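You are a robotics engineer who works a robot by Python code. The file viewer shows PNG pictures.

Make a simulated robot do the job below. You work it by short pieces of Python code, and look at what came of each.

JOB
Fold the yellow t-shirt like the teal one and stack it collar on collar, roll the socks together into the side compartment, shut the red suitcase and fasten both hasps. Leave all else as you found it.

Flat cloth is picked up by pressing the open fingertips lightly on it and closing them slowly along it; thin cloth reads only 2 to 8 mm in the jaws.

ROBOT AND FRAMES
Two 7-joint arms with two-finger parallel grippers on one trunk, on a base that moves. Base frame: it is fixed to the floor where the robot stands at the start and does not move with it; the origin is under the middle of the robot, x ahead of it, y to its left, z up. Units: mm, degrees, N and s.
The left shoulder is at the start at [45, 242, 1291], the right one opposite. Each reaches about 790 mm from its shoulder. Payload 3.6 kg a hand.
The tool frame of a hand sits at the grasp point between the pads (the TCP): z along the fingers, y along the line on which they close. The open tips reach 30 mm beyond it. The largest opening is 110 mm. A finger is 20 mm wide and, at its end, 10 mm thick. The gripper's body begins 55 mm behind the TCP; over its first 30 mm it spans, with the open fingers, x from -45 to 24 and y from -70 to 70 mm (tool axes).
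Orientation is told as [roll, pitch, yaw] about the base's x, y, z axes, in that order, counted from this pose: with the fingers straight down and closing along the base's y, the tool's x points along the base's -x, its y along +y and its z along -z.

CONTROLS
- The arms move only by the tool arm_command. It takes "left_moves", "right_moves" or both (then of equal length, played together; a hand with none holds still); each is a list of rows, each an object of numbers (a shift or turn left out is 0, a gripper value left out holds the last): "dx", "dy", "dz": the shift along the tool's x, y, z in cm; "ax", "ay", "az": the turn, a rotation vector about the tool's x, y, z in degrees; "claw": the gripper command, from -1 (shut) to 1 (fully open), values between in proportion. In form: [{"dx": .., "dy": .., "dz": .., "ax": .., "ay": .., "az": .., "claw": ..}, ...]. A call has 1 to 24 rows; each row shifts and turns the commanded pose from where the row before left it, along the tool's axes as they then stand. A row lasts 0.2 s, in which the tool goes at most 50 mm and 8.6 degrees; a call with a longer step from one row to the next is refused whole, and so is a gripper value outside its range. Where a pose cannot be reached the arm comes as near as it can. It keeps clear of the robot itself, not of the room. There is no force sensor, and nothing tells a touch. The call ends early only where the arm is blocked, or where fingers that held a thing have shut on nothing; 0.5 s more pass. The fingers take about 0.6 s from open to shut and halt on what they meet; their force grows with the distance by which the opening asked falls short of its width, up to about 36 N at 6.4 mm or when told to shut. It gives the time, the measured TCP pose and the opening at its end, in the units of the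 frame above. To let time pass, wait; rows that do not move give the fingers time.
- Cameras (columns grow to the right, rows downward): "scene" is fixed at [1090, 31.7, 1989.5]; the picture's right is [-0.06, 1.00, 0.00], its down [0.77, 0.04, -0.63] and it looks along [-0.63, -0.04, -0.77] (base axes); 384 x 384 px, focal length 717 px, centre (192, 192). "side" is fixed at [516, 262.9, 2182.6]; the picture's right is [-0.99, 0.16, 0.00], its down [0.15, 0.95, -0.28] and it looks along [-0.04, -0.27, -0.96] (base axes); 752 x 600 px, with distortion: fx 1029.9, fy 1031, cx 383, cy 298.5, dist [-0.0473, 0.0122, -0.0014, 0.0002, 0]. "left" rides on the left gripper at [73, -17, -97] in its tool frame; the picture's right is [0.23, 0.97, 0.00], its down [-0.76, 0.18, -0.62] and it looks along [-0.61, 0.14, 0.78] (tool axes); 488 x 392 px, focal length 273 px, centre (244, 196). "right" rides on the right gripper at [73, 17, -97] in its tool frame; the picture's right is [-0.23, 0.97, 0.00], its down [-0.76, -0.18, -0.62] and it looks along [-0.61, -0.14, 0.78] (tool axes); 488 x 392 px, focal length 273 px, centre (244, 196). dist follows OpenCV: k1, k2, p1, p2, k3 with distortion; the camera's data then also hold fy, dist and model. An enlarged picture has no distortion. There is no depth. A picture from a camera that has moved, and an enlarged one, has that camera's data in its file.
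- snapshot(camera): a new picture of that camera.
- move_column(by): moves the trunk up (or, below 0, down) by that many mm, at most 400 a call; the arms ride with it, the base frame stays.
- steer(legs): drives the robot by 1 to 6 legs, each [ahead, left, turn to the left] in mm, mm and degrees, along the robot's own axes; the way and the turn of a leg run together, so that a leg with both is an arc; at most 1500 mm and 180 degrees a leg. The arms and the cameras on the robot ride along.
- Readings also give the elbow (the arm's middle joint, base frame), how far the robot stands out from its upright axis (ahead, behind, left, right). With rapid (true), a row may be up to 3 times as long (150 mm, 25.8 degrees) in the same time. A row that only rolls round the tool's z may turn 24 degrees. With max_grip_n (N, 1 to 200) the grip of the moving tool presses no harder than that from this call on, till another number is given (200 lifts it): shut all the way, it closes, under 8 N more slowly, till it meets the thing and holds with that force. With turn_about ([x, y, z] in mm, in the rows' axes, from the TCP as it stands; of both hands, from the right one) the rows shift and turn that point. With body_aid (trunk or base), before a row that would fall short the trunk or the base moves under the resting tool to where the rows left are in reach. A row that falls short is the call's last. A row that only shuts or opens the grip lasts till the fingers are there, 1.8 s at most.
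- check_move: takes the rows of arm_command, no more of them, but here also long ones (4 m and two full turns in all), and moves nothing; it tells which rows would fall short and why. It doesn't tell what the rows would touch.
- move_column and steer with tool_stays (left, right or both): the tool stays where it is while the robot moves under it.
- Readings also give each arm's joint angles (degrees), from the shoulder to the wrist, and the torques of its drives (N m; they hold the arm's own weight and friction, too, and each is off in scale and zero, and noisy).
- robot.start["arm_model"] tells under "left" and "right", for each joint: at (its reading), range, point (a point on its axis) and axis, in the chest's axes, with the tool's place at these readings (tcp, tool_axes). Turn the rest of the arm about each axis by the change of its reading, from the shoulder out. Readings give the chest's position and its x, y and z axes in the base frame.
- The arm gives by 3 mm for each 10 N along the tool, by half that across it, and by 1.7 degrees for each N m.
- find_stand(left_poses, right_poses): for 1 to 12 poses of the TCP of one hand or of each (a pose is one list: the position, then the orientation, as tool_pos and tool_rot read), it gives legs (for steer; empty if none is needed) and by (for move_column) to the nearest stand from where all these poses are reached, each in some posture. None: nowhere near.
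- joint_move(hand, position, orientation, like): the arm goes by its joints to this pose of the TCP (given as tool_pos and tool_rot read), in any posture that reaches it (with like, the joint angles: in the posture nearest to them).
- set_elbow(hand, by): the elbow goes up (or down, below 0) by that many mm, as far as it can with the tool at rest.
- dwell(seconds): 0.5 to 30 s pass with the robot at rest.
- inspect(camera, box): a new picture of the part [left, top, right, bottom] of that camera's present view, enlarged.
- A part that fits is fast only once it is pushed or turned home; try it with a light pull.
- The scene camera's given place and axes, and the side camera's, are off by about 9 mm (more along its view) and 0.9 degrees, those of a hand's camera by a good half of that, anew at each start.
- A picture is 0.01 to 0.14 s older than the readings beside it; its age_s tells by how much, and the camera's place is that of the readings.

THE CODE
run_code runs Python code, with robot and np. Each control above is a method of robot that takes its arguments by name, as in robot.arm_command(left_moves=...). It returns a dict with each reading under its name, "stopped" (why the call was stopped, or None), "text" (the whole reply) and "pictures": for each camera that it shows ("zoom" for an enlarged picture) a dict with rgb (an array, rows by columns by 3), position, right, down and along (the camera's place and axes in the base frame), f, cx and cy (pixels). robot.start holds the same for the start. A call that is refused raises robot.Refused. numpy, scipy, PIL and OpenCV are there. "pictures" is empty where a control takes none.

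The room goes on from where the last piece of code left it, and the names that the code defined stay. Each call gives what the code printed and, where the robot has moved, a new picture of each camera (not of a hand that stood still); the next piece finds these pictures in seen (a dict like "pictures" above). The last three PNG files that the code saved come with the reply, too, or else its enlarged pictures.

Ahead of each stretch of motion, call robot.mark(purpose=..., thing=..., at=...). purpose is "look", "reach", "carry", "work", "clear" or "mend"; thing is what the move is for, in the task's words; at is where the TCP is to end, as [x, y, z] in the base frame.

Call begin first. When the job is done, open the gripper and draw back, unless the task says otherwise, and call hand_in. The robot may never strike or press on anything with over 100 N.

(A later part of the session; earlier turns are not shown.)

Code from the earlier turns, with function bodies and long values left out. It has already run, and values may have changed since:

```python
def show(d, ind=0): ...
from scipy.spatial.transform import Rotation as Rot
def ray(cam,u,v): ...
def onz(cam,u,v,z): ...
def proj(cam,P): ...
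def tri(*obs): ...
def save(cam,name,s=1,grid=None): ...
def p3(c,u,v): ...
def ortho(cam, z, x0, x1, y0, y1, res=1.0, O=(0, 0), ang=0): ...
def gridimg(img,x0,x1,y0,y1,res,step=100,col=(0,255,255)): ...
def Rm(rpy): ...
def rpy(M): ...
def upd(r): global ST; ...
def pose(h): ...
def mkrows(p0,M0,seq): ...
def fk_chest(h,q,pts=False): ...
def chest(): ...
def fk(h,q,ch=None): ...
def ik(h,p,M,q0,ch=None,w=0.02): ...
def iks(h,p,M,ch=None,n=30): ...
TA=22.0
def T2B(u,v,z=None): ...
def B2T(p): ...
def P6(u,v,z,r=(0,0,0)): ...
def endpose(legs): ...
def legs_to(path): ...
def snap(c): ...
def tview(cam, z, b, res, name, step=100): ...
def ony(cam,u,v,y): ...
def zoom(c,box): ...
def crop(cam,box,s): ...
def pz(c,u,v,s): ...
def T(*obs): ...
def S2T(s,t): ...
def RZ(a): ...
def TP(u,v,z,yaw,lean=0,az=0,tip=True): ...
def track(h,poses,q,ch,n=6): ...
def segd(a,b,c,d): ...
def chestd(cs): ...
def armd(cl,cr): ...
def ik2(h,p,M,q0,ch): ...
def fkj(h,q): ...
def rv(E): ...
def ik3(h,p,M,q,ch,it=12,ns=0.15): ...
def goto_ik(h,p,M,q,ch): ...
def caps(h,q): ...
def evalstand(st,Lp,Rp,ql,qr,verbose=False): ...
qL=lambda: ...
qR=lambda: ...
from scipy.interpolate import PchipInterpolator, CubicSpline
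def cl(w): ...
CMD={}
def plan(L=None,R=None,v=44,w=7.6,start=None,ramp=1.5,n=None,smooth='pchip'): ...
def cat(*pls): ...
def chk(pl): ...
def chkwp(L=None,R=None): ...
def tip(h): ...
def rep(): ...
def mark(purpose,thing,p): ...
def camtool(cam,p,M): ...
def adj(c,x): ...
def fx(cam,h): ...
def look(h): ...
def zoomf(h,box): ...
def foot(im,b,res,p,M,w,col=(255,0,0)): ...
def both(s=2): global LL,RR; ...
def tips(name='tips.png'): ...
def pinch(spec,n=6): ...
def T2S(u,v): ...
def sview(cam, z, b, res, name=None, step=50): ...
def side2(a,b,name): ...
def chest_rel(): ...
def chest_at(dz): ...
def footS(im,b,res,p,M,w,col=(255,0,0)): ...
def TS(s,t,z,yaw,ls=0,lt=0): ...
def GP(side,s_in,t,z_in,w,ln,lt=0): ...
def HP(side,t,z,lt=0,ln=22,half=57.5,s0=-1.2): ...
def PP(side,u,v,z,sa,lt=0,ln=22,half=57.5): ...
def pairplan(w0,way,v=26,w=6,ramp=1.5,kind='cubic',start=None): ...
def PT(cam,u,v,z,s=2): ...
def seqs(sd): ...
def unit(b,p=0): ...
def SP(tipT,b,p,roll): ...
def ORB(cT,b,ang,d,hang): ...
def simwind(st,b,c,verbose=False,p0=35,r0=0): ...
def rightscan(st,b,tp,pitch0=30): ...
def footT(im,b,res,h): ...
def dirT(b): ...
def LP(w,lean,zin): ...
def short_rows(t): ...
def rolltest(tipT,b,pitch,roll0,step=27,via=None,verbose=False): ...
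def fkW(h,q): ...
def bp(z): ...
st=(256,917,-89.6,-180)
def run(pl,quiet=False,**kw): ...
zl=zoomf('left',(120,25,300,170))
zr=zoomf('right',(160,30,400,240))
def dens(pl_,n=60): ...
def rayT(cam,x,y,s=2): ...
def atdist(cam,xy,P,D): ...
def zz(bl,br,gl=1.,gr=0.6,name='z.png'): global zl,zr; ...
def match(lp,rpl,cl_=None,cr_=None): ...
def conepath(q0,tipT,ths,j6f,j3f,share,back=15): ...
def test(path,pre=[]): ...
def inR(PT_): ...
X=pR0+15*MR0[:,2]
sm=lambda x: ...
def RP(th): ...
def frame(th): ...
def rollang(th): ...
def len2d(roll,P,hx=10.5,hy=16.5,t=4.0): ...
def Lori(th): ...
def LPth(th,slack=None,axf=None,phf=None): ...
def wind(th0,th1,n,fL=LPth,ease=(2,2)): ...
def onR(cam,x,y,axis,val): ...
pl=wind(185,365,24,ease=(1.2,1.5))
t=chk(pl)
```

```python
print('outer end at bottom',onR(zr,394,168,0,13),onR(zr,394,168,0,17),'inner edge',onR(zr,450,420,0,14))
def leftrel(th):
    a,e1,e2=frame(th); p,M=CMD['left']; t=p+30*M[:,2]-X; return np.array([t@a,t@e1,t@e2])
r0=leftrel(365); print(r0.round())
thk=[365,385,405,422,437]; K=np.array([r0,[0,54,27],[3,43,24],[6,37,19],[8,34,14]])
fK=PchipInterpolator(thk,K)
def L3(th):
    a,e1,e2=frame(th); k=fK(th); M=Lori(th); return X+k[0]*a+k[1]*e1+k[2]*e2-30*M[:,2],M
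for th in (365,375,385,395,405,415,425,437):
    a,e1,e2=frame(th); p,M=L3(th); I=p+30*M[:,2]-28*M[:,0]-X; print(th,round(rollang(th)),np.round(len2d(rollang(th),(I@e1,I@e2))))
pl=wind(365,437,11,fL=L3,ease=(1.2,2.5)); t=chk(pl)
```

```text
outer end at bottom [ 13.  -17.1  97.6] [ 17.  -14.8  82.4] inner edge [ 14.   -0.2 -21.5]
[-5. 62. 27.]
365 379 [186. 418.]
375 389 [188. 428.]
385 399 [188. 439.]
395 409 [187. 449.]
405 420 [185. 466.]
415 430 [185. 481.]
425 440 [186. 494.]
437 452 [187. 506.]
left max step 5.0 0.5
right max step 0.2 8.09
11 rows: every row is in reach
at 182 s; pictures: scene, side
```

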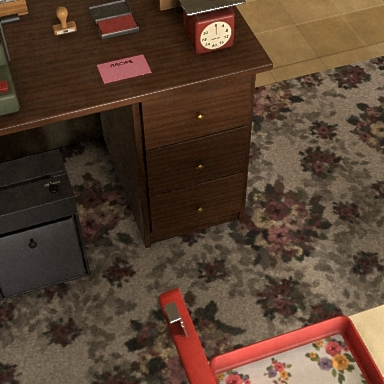

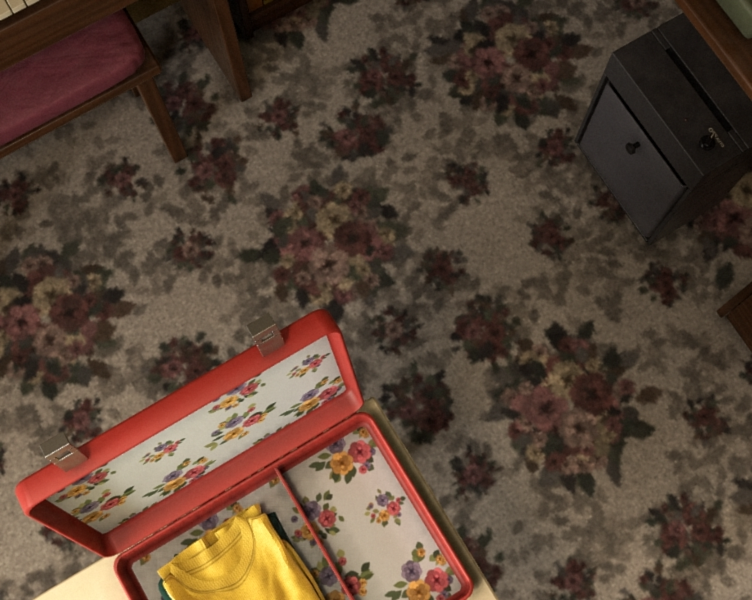

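```python
run(pl); both(); zz((120,10,360,200),(110,40,380,250))
```

```text
left tip [276.8 432.9 919.9] rot [ 12.   -6.5 160.6] w 6.1 q [  99   24  -81  109  114 -105    9] err [-0.5  0.6 -0.6]
right tip [275.4 418.7 885.8] rot [  84.     1.7 -109.7] w 3.7 q [ 69  44 -88 111  46   5 102] err [-0.3  0.7 -0.3]
at 189 s; pictures: scene, right, left, side, both.png, z.png
```

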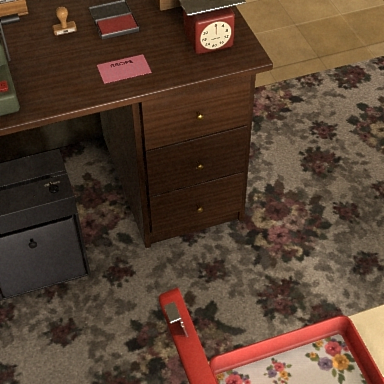

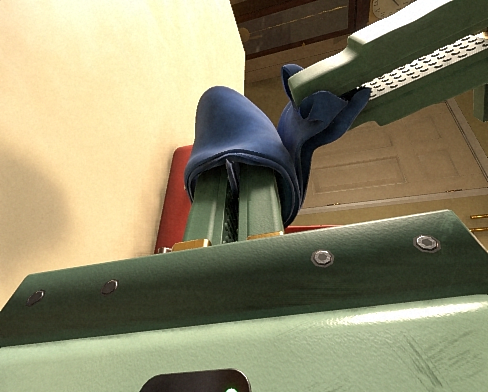

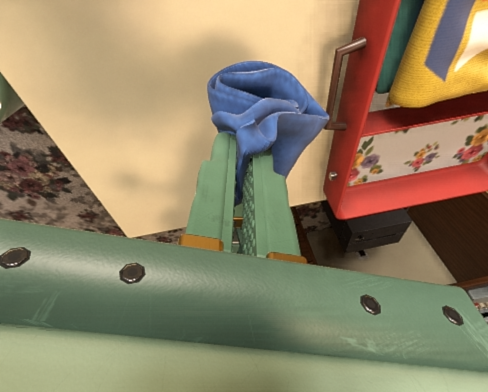

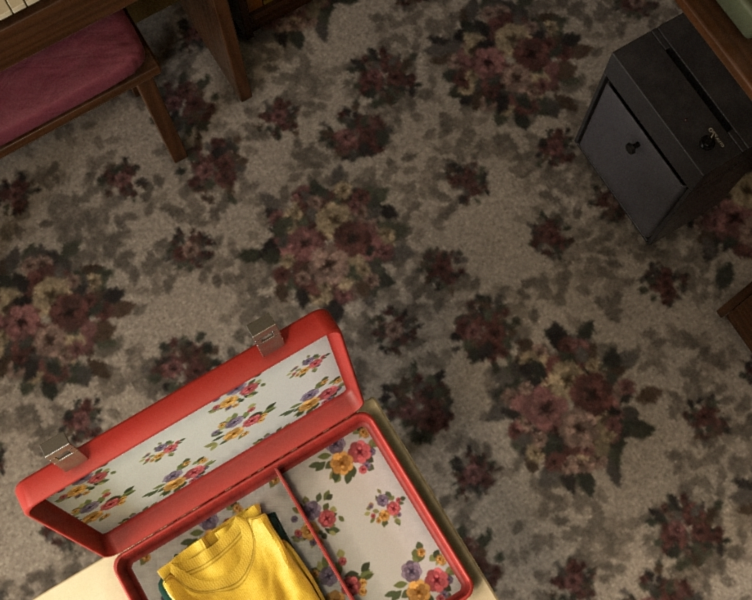

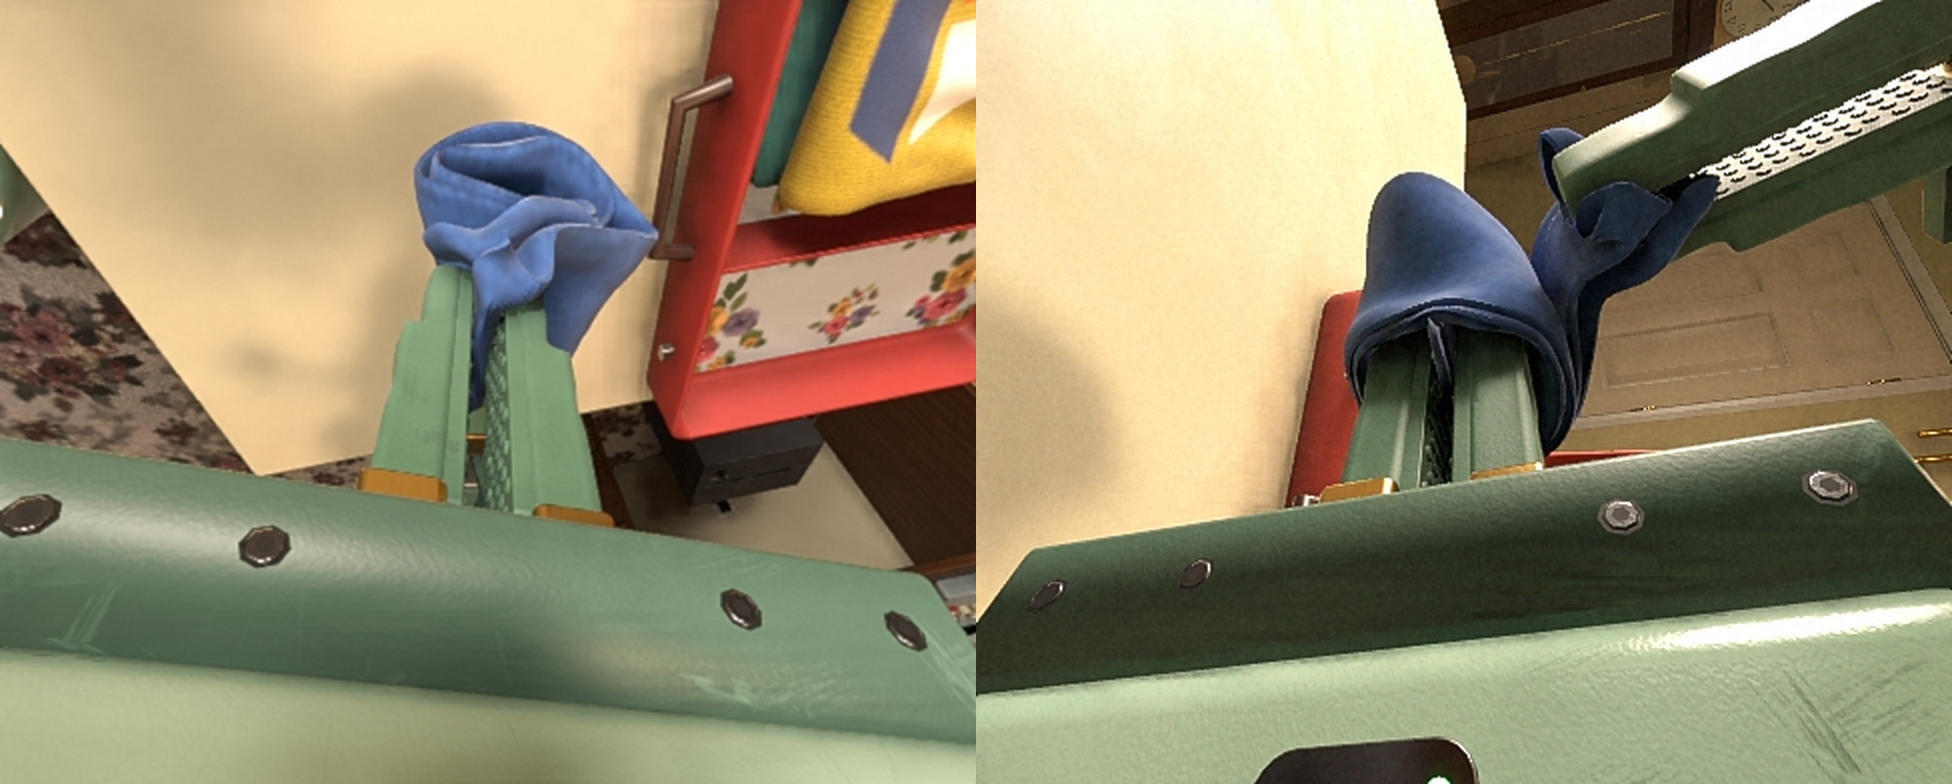

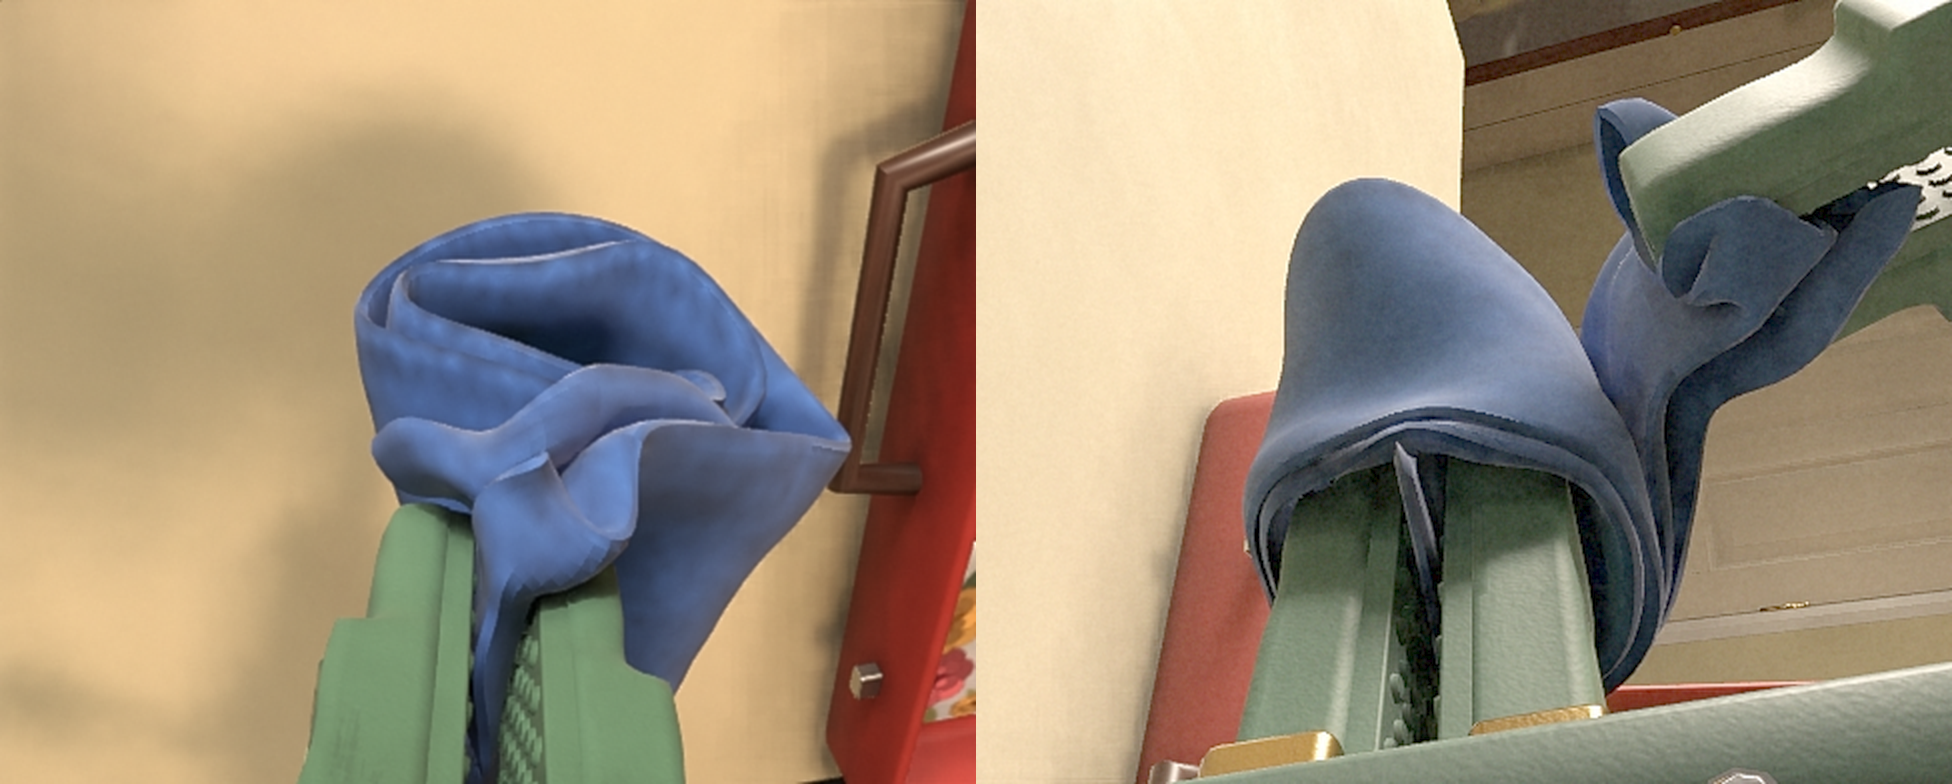

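```python
def LR(ax,h,s,yaw=0,lean=12,th=437):
    """left pose: tips at ax along the spindle (from X), h above, s toward me"""
    a,e1,e2=frame(th); Mp=np.array([a,np.cross(-e1,a),-e1]).T
    M=Rot.from_rotvec(-a*np.radians(lean)).as_matrix()@Rot.from_rotvec(e1*np.radians(yaw)).as_matrix()@Mp
    return X+ax*a+h*e1+s*e2-30*M[:,2],M
print(np.round(LR(8,34,14)[0]-CMD['left'][0],2))
Lp=[LR(7,32,23,13,16)]; Rp=[RP(443)]
pl1=plan(Lp,Rp,v=5,w=6,start=CMD,ramp=1)
p1,M1=Lp[-1]
seq=[(p1-M1[:,1]*d-M1[:,2]*u,M1,float(cl(w))) for d,u,w in ((6,0,18),(13,0,32),(18,3,44),(19,14,52),(18,28,58),(17,36,60))]
pl2=dict(rows={'left':mkrows(p1,M1,seq),'right':[dict(dx=0.)]*6},end={'left':seq[-1][:2],'right':Rp[-1]},claw={'left':float(cl(60))},n=6)
pl=cat(pl1,pl2); t=chk(pl)
```

```text
[ 0.  0. -0.]
10 rows: every row is in reach
at 191 s; pictures: scene, side
```

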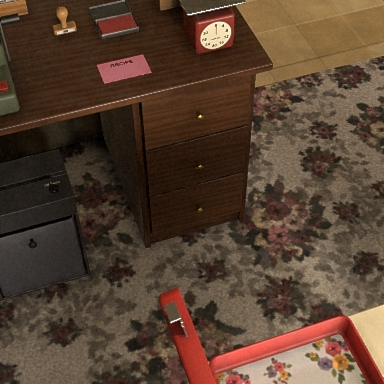

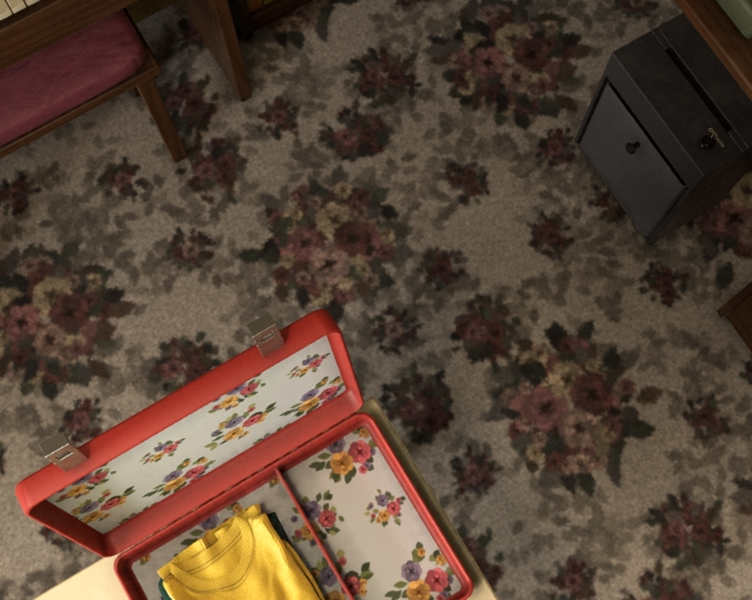

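```python
def LRp(ax,r,ang,yaw,lean,th): return LR(ax,r*np.cos(np.radians(ang)),r*np.sin(np.radians(ang)),yaw,lean,th)
Lp=[LRp(7.5,38,42,6,22,425),LRp(7,39,60,10,32,412),LRp(7,39.5,77,12,42,400)]; Rp=[RP(425),RP(412),RP(400)]
pl1=plan(Lp,Rp,v=8,w=7,start=CMD,ramp=1.2)
p1,M1=Lp[-1]
seq=[(p1-M1[:,1]*d-M1[:,2]*u,M1,float(cl(w))) for d,u,w in ((6,0,18),(13,1,32),(17,6,42),(17,18,48),(16,30,52),(15,36,54))]
pl2=dict(rows={'left':mkrows(p1,M1,seq),'right':[dict(dx=0.)]*6},end={'left':seq[-1][:2],'right':Rp[-1]},claw={'left':float(cl(54))},n=6)
pl=cat(pl1,pl2); t=chk(pl)
print(evalstand(st,Lp+[seq[-1][:2]],Rp+[Rp[-1]],qL(),qR(),True))
```

```text
14 rows: every row is in reach
[  97.   27.  -83.  120.  101. -102.   22.] 0.0 [ 71.  45. -89. 111.  40.   6.  97.] 0.0 chest 132 arms 12
[  94.   29.  -85.  129.   86. -102.   35.] 0.0 [ 72.  45. -90. 111.  33.   7.  91.] 0.0 chest 100 arms 12
[  89.   29.  -89.  136.   69. -105.   45.] 0.0 [ 72.  45. -90. 110.  27.   8.  85.] 0.0 chest 75 arms 12
[  92.   29.  -89.  143.   75. -113.   54.] 0.0 [ 72.  45. -90. 110.  27.   8.  85.] 0.0 chest 43 arms 51
err 0 0 margin 1 33 chest 43 arms 12
at 192 s; pictures: scene, side
```

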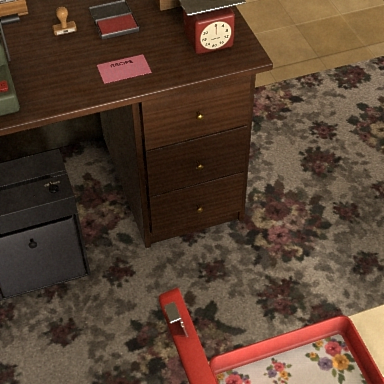

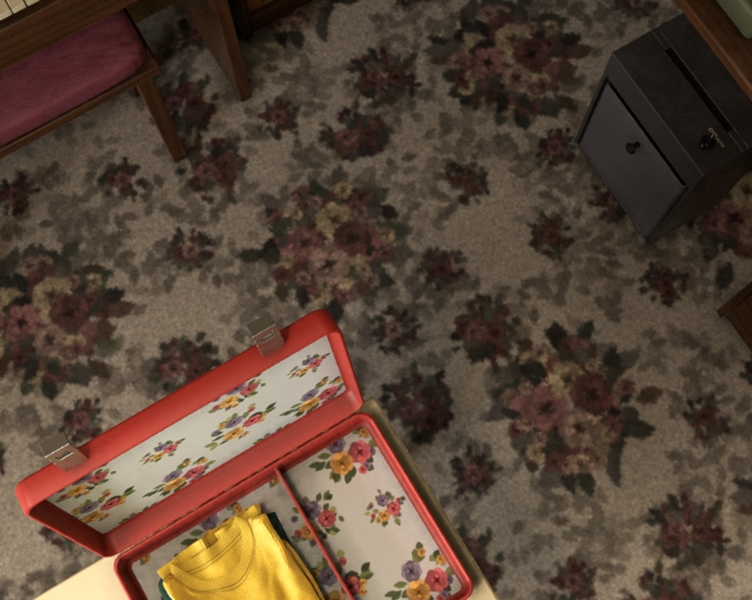

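```python
Lp[-1]=LRp(7,39.5,77,12,39,400)
pl1=plan(Lp,Rp,v=8,w=7,start=CMD,ramp=1.2)
p1,M1=Lp[-1]; t1=p1+30*M1[:,2]; seq=[]
a,e1,e2=frame(400)
for d,u,w,ln,yw in ((6,0,18,39,12),(13,1,32,39,12),(17,7,42,37,11),(17,19,50,32,9),(14,32,58,26,7),(6,42,66,20,4),(-4,48,72,15,2),(-10,51,74,13,1)):
    M=LR(0,0,0,yw,ln,400)[1]; t=t1-M1[:,1]*d-M1[:,2]*u; seq.append((t-30*M[:,2],M,float(cl(w))))
print([np.round([(s[0]+30*s[1][:,2]-X)@k for k in (a,e1,e2)]).tolist() for s in seq])
pl2=dict(rows={'left':mkrows(p1,M1,seq),'right':[dict(dx=0.)]*len(seq)},end={'left':seq[-1][:2],'right':Rp[-1]},claw={'left':float(cl(74))},n=len(seq))
pl=cat(pl1,pl2); t=chk(pl)
if 'every row' in t:
    run(pl); both(); zz((120,10,400,230),(110,40,380,250))
```

```text
[[6.0, 5.0, 43.0], [4.0, 2.0, 49.0], [3.0, 4.0, 56.0], [3.0, 13.0, 63.0], [4.0, 25.0, 69.0], [6.0, 38.0, 69.0], [8.0, 49.0, 66.0], [9.0, 55.0, 63.0]]
16 rows: every row is in reach
left tip [295.5 478.9 941. ] rot [ 12.8  -7.  163.5] w 75.0 q [ 102   29  -81  122  117 -107   21] err [0.4 0.7 0.1]
right tip [275.5 418.9 886. ] rot [  81.8  -35.1 -102.9] w 3.7 q [ 72  44 -90 110  28   7  84] err [-0.3  0.5  0.2]
at 196 s; pictures: scene, right, left, side, both.png, z.png
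```

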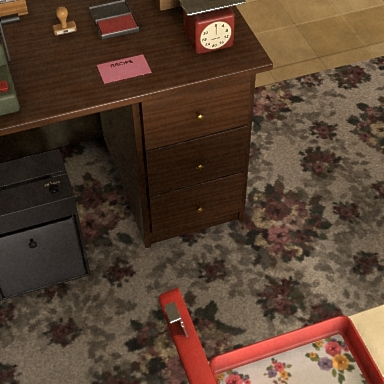

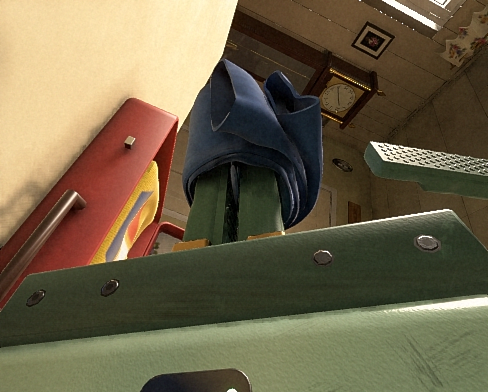

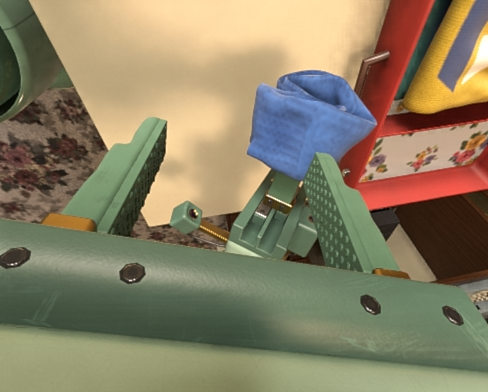

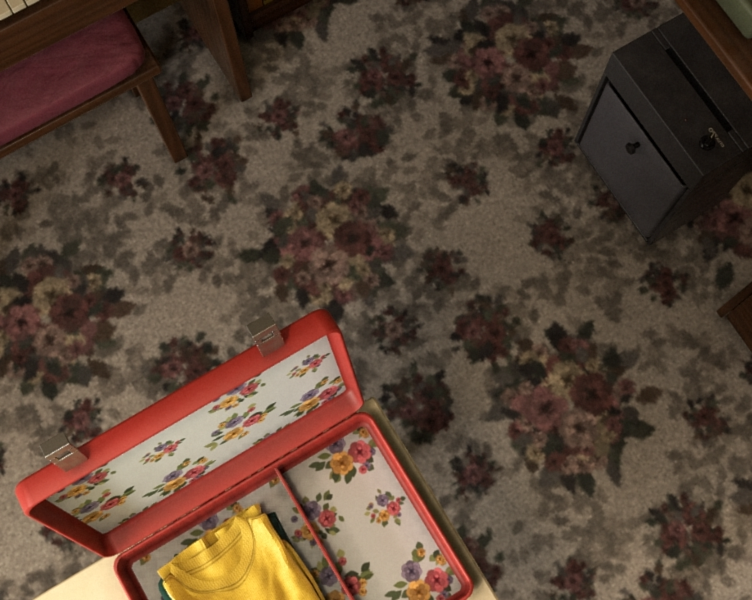

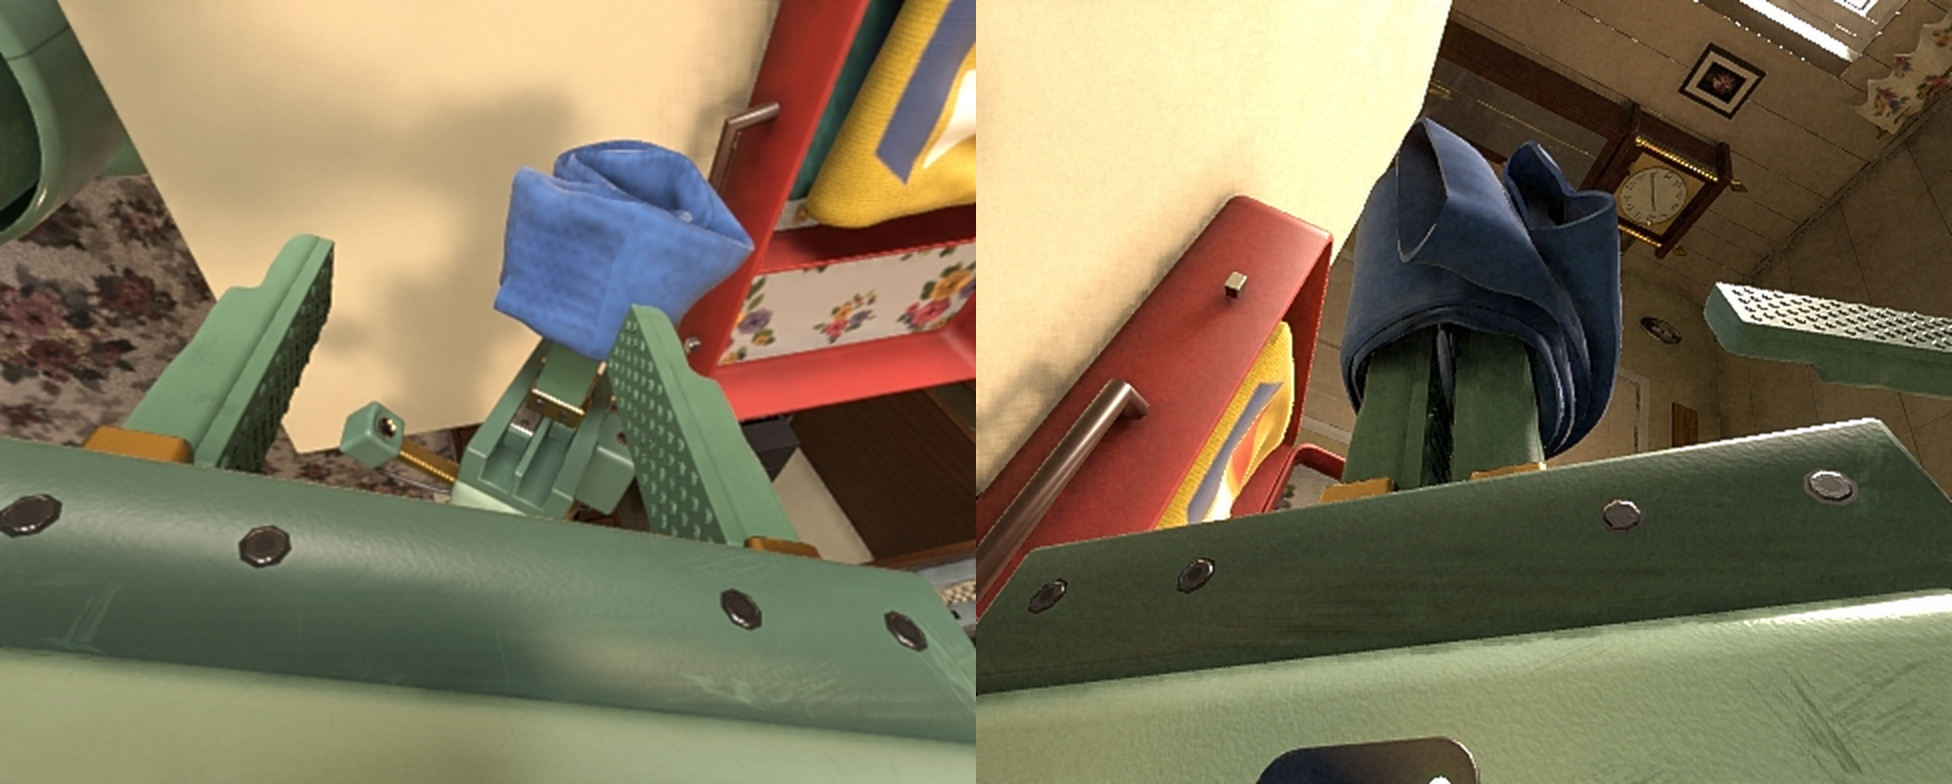

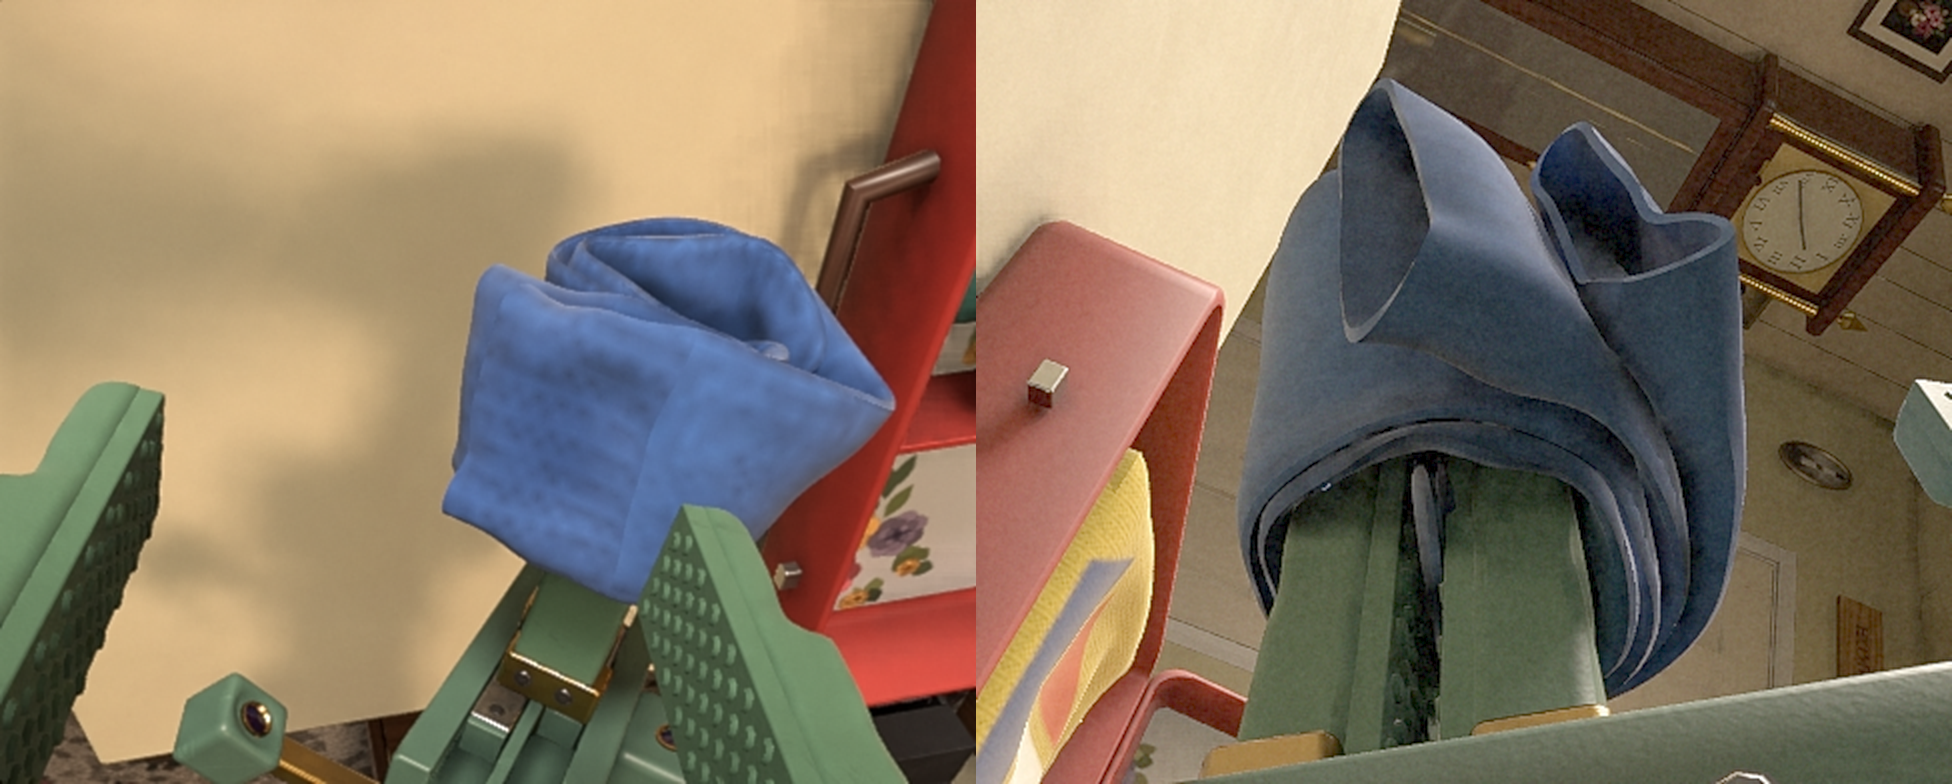

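```python
a,e1,e2=frame(400)
def inS(PT_): 
    q=T2B(*PT_)-X; return np.array([q@a-15,q@e1,q@e2]).round()      # beyond tips, up, toward me
for la in ((495,268),(445,505),(455,465),(550,262),(890,405)):
    for rb in ((606,125),(754,225),(614,280),(412,82),(375,338),(560,170),(365,172)):
        P,e=T(pz(zl,*la,2),pz(zr,*rb,2))
        if max(e)<9: print(la,rb,inS(P),e)
def onS(cam,x,y,k,val):
    o,d=rayT(cam,x,y); o=T2B(*o)-X; d=RZ(TA)@d; B=np.array([a,e1,e2]); o=B@o; d=B@d; t=(val-o[k])/d[k]; q=o+t*d; q[0]-=15; return q.round().tolist()
for xy in ((650,220),(760,240),(550,262),(600,245),(780,348),(890,405),(700,345),(620,598)):
    print(xy,[onS(zl,*xy,1,h) for h in (-30,-15,0,15,30)])
```

```text
(495, 268) (606, 125) [14.  1. 43.] [0.5, 0.5]
(495, 268) (754, 225) [18. 24. 45.] [7.5, 7.5]
(495, 268) (412, 82) [  8. -24.  36.] [2.5, 2.5]
(495, 268) (560, 170) [12. -4. 38.] [3.1, 3.1]
(495, 268) (365, 172) [  5. -28.  30.] [2.7, 2.7]
(445, 505) (606, 125) [-35.  -5.  45.] [7.6, 7.6]
(445, 505) (754, 225) [-28.  12.  46.] [2.0, 2.0]
(445, 505) (614, 280) [-37.  -1.  40.] [0.7, 0.7]
(445, 505) (375, 338) [-49. -22.  31.] [0.4, 0.4]
(445, 505) (560, 170) [-38.  -8.  42.] [6.0, 6.0]
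(445, 505) (365, 172) [-46. -24.  37.] [7.1, 7.1]
(455, 465) (606, 125) [-25.  -3.  45.] [6.1, 6.1]
(455, 465) (754, 225) [-19.  15.  46.] [0.2, 0.2]
(455, 465) (614, 280) [-28.  -0.  38.] [1.3, 1.3]
(455, 465) (412, 82) [-34. -22.  40.] [8.8, 8.8]
(455, 465) (375, 338) [-40. -22.  29.] [2.0, 2.0]
(455, 465) (560, 170) [-28.  -7.  41.] [4.4, 4.4]
(455, 465) (365, 172) [-37. -25.  36.] [5.4, 5.4]
(550, 262) (606, 125) [20.  4. 38.] [3.5, 3.5]
(550, 262) (754, 225) [23. 28. 41.] [4.3, 4.3]
(550, 262) (614, 280) [16.  9. 30.] [7.0, 7.0]
(550, 262) (412, 82) [ 14. -22.  31.] [7.2, 7.2]
(550, 262) (560, 170) [17. -1. 33.] [0.9, 0.9]
(550, 262) (365, 172) [ 11. -26.  23.] [2.0, 2.0]
(650, 220) [[22.0, -30.0, -0.0], [25.0, -15.0, 8.0], [28.0, 0.0, 16.0], [31.0, 15.0, 24.0], [34.0, 30.0, 32.0]]
(760, 240) [[22.0, -30.0, -28.0], [26.0, -15.0, -18.0], [29.0, 0.0, -8.0], [32.0, 15.0, 2.0], [35.0, 30.0, 12.0]]
(550, 262) [[9.0, -30.0, 20.0], [13.0, -15.0, 26.0], [17.0, 0.0, 33.0], [21.0, 15.0, 39.0], [25.0, 30.0, 46.0]]
(600, 245) [[15.0, -30.0, 9.0], [18.0, -15.0, 17.0], [22.0, 0.0, 24.0], [26.0, 15.0, 31.0], [29.0, 30.0, 39.0]]
(780, 348) [[-0.0, -30.0, -47.0], [4.0, -15.0, -35.0], [9.0, 0.0, -24.0], [14.0, 15.0, -12.0], [19.0, 30.0, -1.0]]
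(890, 405) [[-10.0, -30.0, -88.0], [-5.0, -15.0, -73.0], [1.0, 0.0, -59.0], [6.0, 15.0, -44.0], [12.0, 30.0, -30.0]]
(700, 345) [[-3.0, -30.0, -25.0], [2.0, -15.0, -15.0], [7.0, 0.0, -5.0], [12.0, 15.0, 5.0], [17.0, 30.0, 15.0]]
(620, 598) [[-79.0, -30.0, -34.0], [-69.0, -15.0, -23.0], [-58.0, 0.0, -13.0], [-47.0, 15.0, -2.0], [-37.0, 30.0, 8.0]]
at 196 s; pictures: none, as the robot has not moved
```

```python
zl_prev=zl
Lp=[LR(13,55,30,0,8,400)+(98,),LR(16,48,0,0,3,400)+(109,)]
pl=plan(Lp,None,v=20,start=CMD,ramp=1.5); t=chk(pl)
if 'every row' in t:
    mark('reach','socks',LR(16,-26,0,0,3,400)[0]); run(pl); zz((110,30,390,250),(110,40,380,250))
```

```text
5 rows: every row is in reach
left tip [282.6 416.9 933.3] rot [  3.1  -6.9 162.6] w 106.9 q [ 102   21  -81   97  127 -111    5] err [ 0.7  0.8 -0.2]
right tip [275.3 418.8 885.9] rot [  81.8  -35.1 -102.9] w 3.7 q [ 72  44 -90 110  28   7  84] err [-0.4  0.4  0.1]
at 197 s; pictures: scene, left, side, z.png
```

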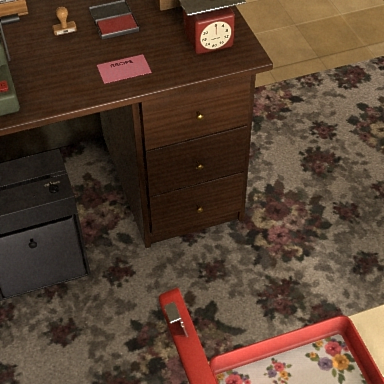

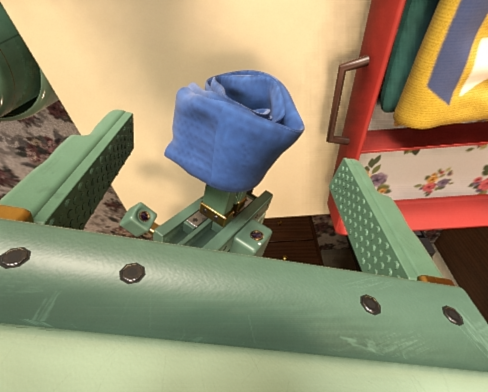

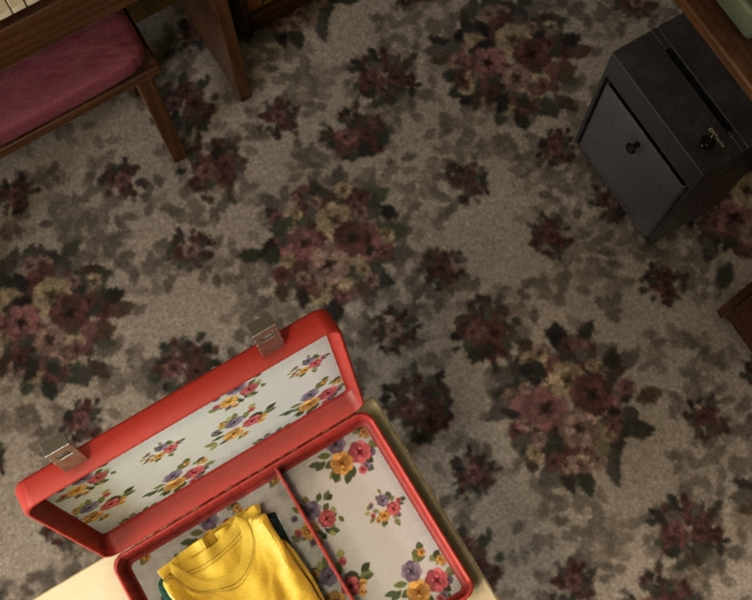

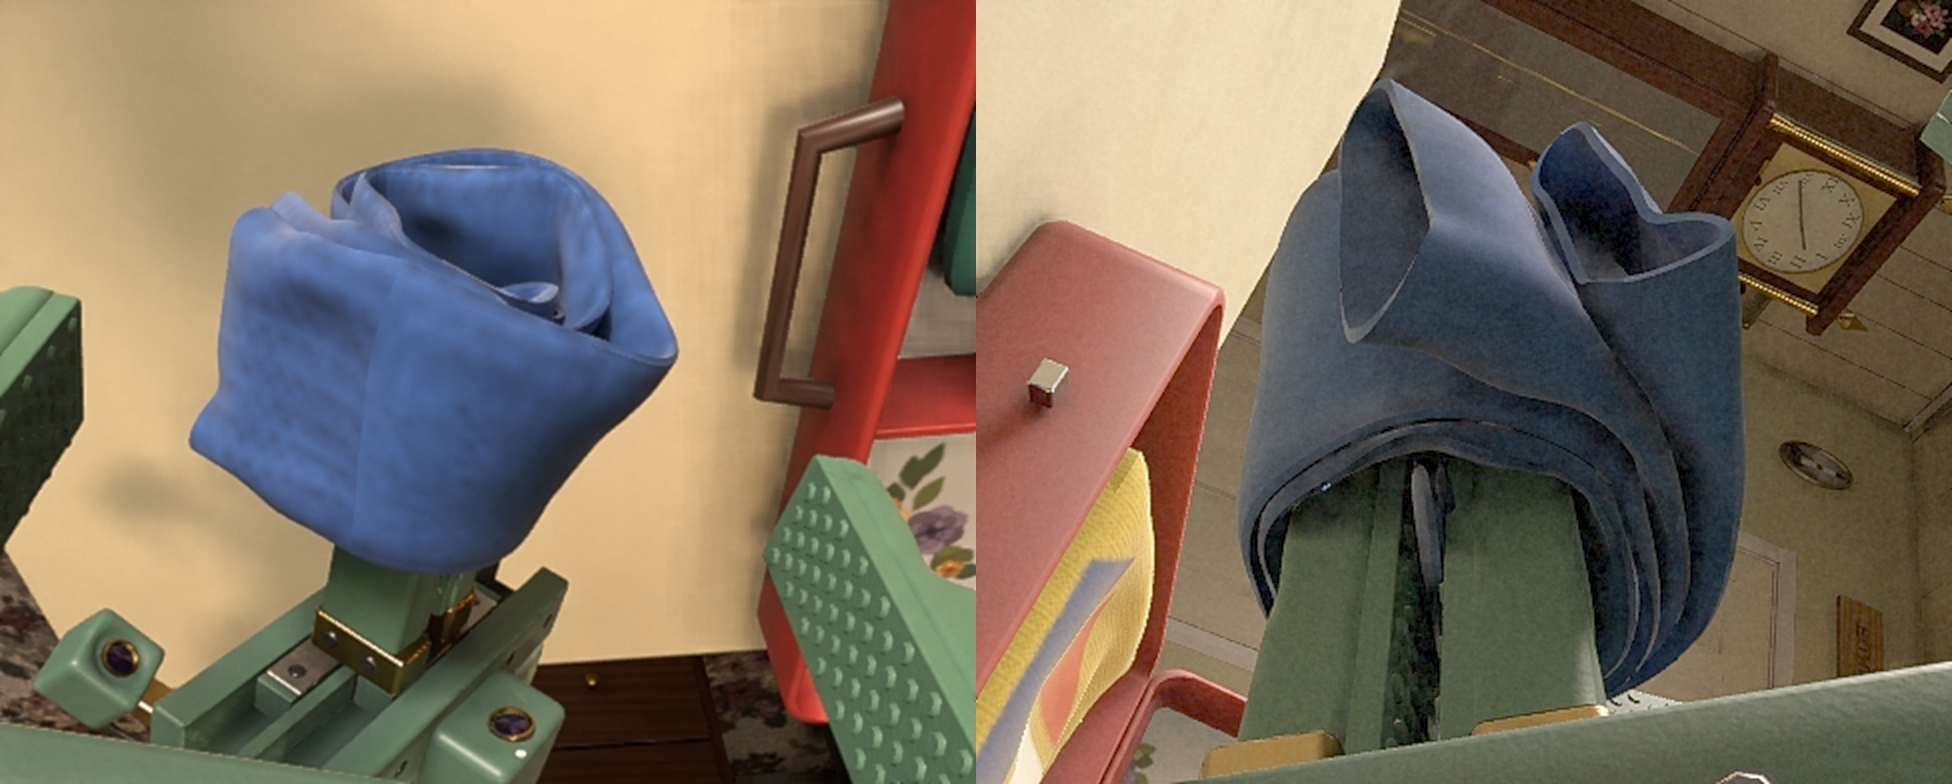

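```python
for nm,p1_,p2_ in (('far bulge',(890,405),(675,357)),('cuff inner corner',(445,505),(192,440)),('cuff outer corner',(495,268),(250,212)),('seam inner',(620,595),(352,538)),('seam outer',(700,338),(400,262)),('toe',(782,348),(553,288)),('rim',(680,219),(480,151))):
    P,e=T(pz(zl_prev,*p1_,2),pz(zl,*p2_,2)); print(nm,inS(P),e)
```

```text
far bulge [ 10.  23. -36.] [0.4, 0.4]
cuff inner corner [-30.  11.  44.] [0.2, 0.2]
cuff outer corner [ 10. -10.  39.] [1.7, 1.7]
seam inner [-31.  35.  12.] [1.4, 1.4]
seam outer [17. 26. 13.] [0.5, 0.5]
toe [ 13.  12. -15.] [0.2, 0.2]
rim [ 25. -20.  -1.] [0.2, 0.2]
at 197 s; pictures: none, as the robot has not moved
```

```python
Lp=[LR(16,10,3,0,3,400)+(107,),LR(17,-24,4,0,3,400)+(100,)]
pl=plan(Lp,None,v=20,start=CMD,ramp=1.5); t=chk(pl)
if 'every row' in t:
    run(pl,quiet=True)
    p,M=CMD['left']; pe=LR(17,-24,1,0,3,400)[0]
    seq=[(p+(pe-p)*(k+1)/4,M,float(cl(w))) for k,w in enumerate((86,72,60,50))]
    rows=mkrows(p,M,seq)+[dict(claw=-1.)]
    pl=dict(rows={'left':rows},end={'left':(pe,M)},claw={'left':-1.},n=len(rows))
    run(pl,max_grip_n=3); zz((110,30,390,250),(110,40,380,250))
```

```text
6 rows: every row is in reach
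left tip [275.9 419.6 861.7] rot [  3.1  -6.8 162.8] w 50.5 q [  92   20  -82   97  115 -107    3] err [ 0.8  0.3 -0.1]
right tip [276.1 419.8 885.7] rot [  81.8  -35.  -102.7] w 3.7 q [ 72  44 -90 110  28   7  84] err [-0.1  1.5 -0.1]
at 203 s; pictures: scene, left, side, z.png
```

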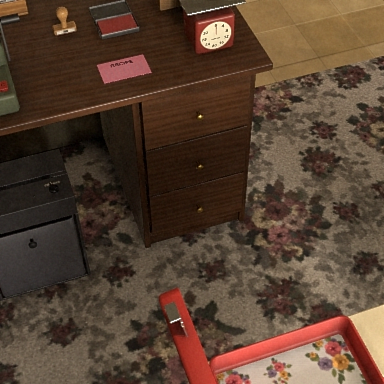

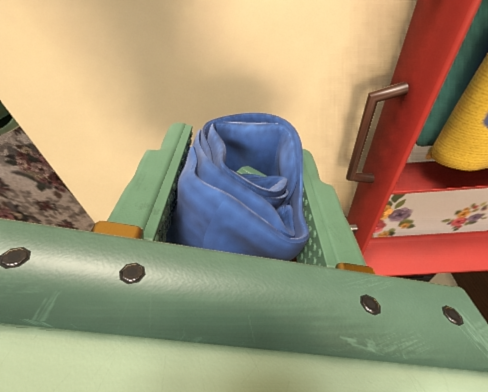

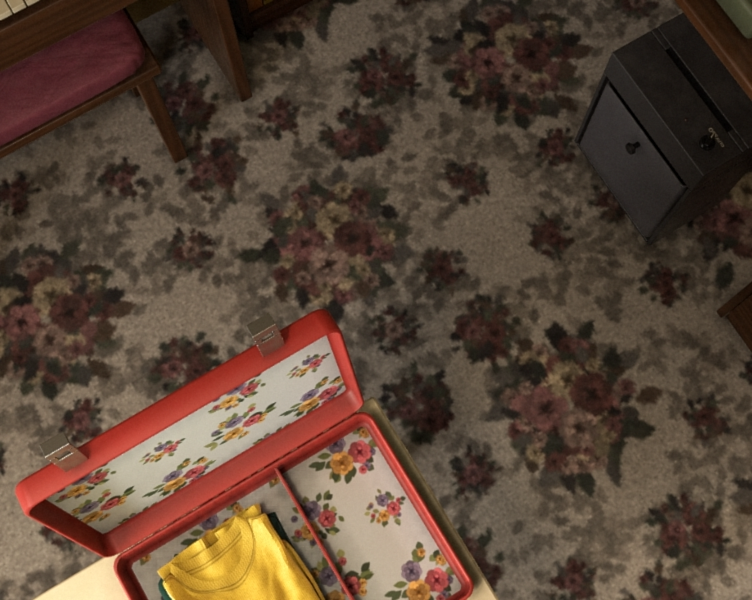

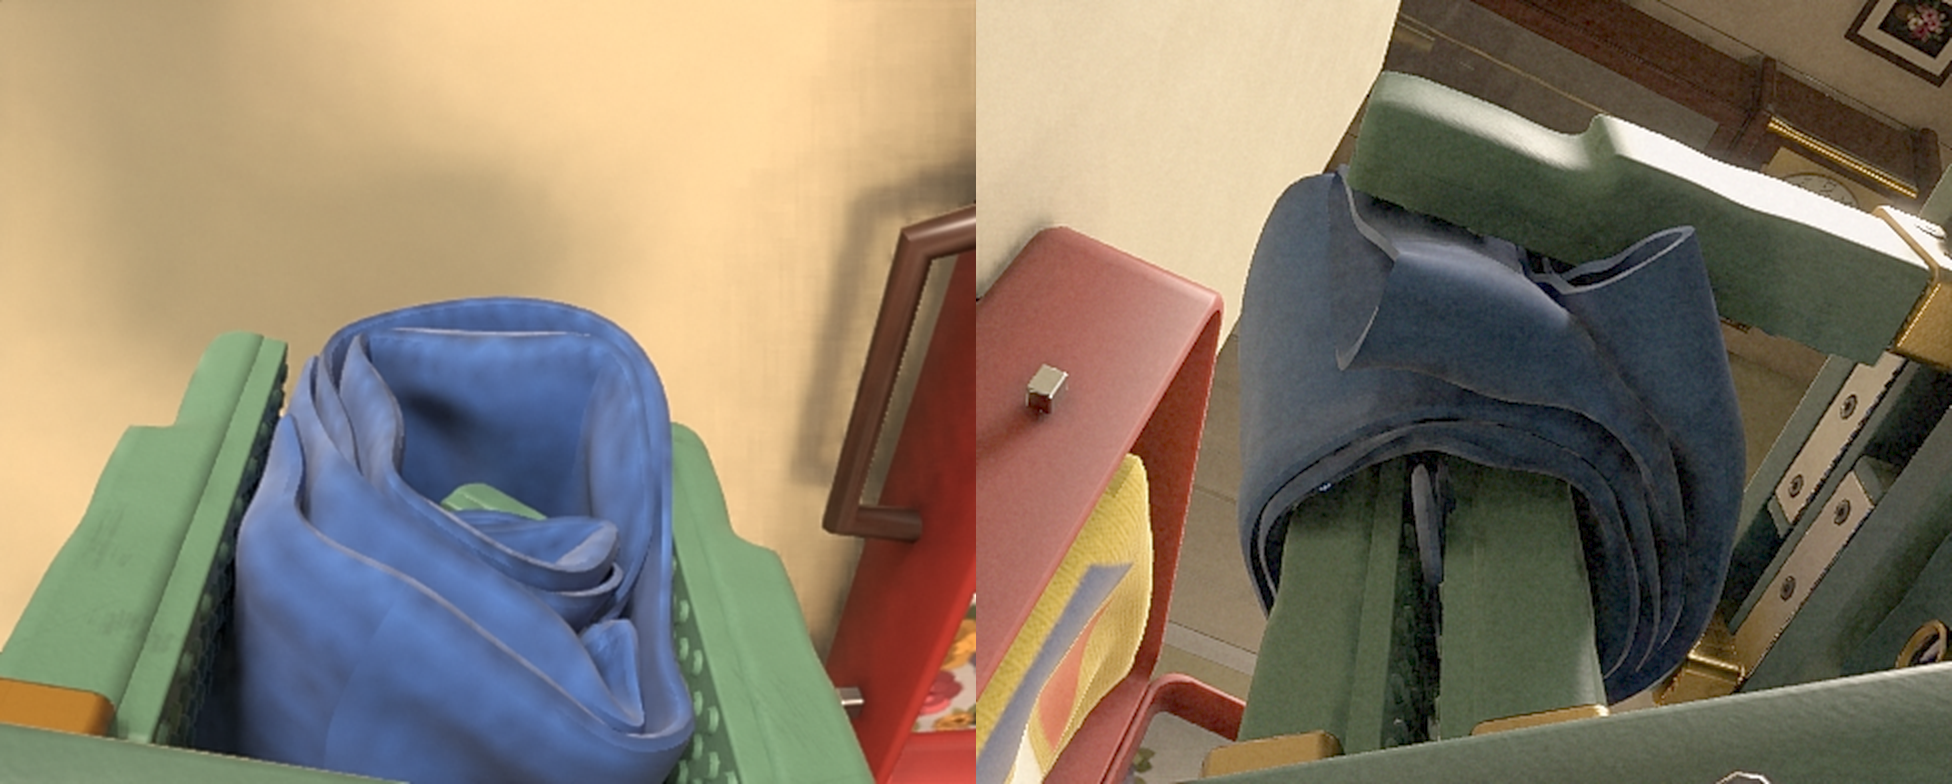

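```python
p,M=CMD['right']; c8=float(cl(8))
seq=[(p,M,c8),(p,M,c8)]+[(p-M[:,2]*d,M,c8) for d in (2,5,9,13,16)]
pl=dict(rows={'right':mkrows(p,M,seq)},end={'right':seq[-1][:2]},claw={'right':c8},n=len(seq))
mark('clear','socks',p-M[:,2]*70)
run(pl); zz((110,30,390,250),(110,40,380,250))
```

```text
left tip [276.  420.5 861.7] rot [  3.2  -6.9 162.8] w 41.1 q [  92   20  -82   98  115 -106    3] err [ 0.6  1.2 -0.1]
right tip [260.6 423.7 888.3] rot [  81.7  -35.4 -102.6] w 7.7 q [ 73  47 -91 112  27   9  84] err [-0.   0.5  0.6]
at 205 s; pictures: scene, right, left, side, z.png
```

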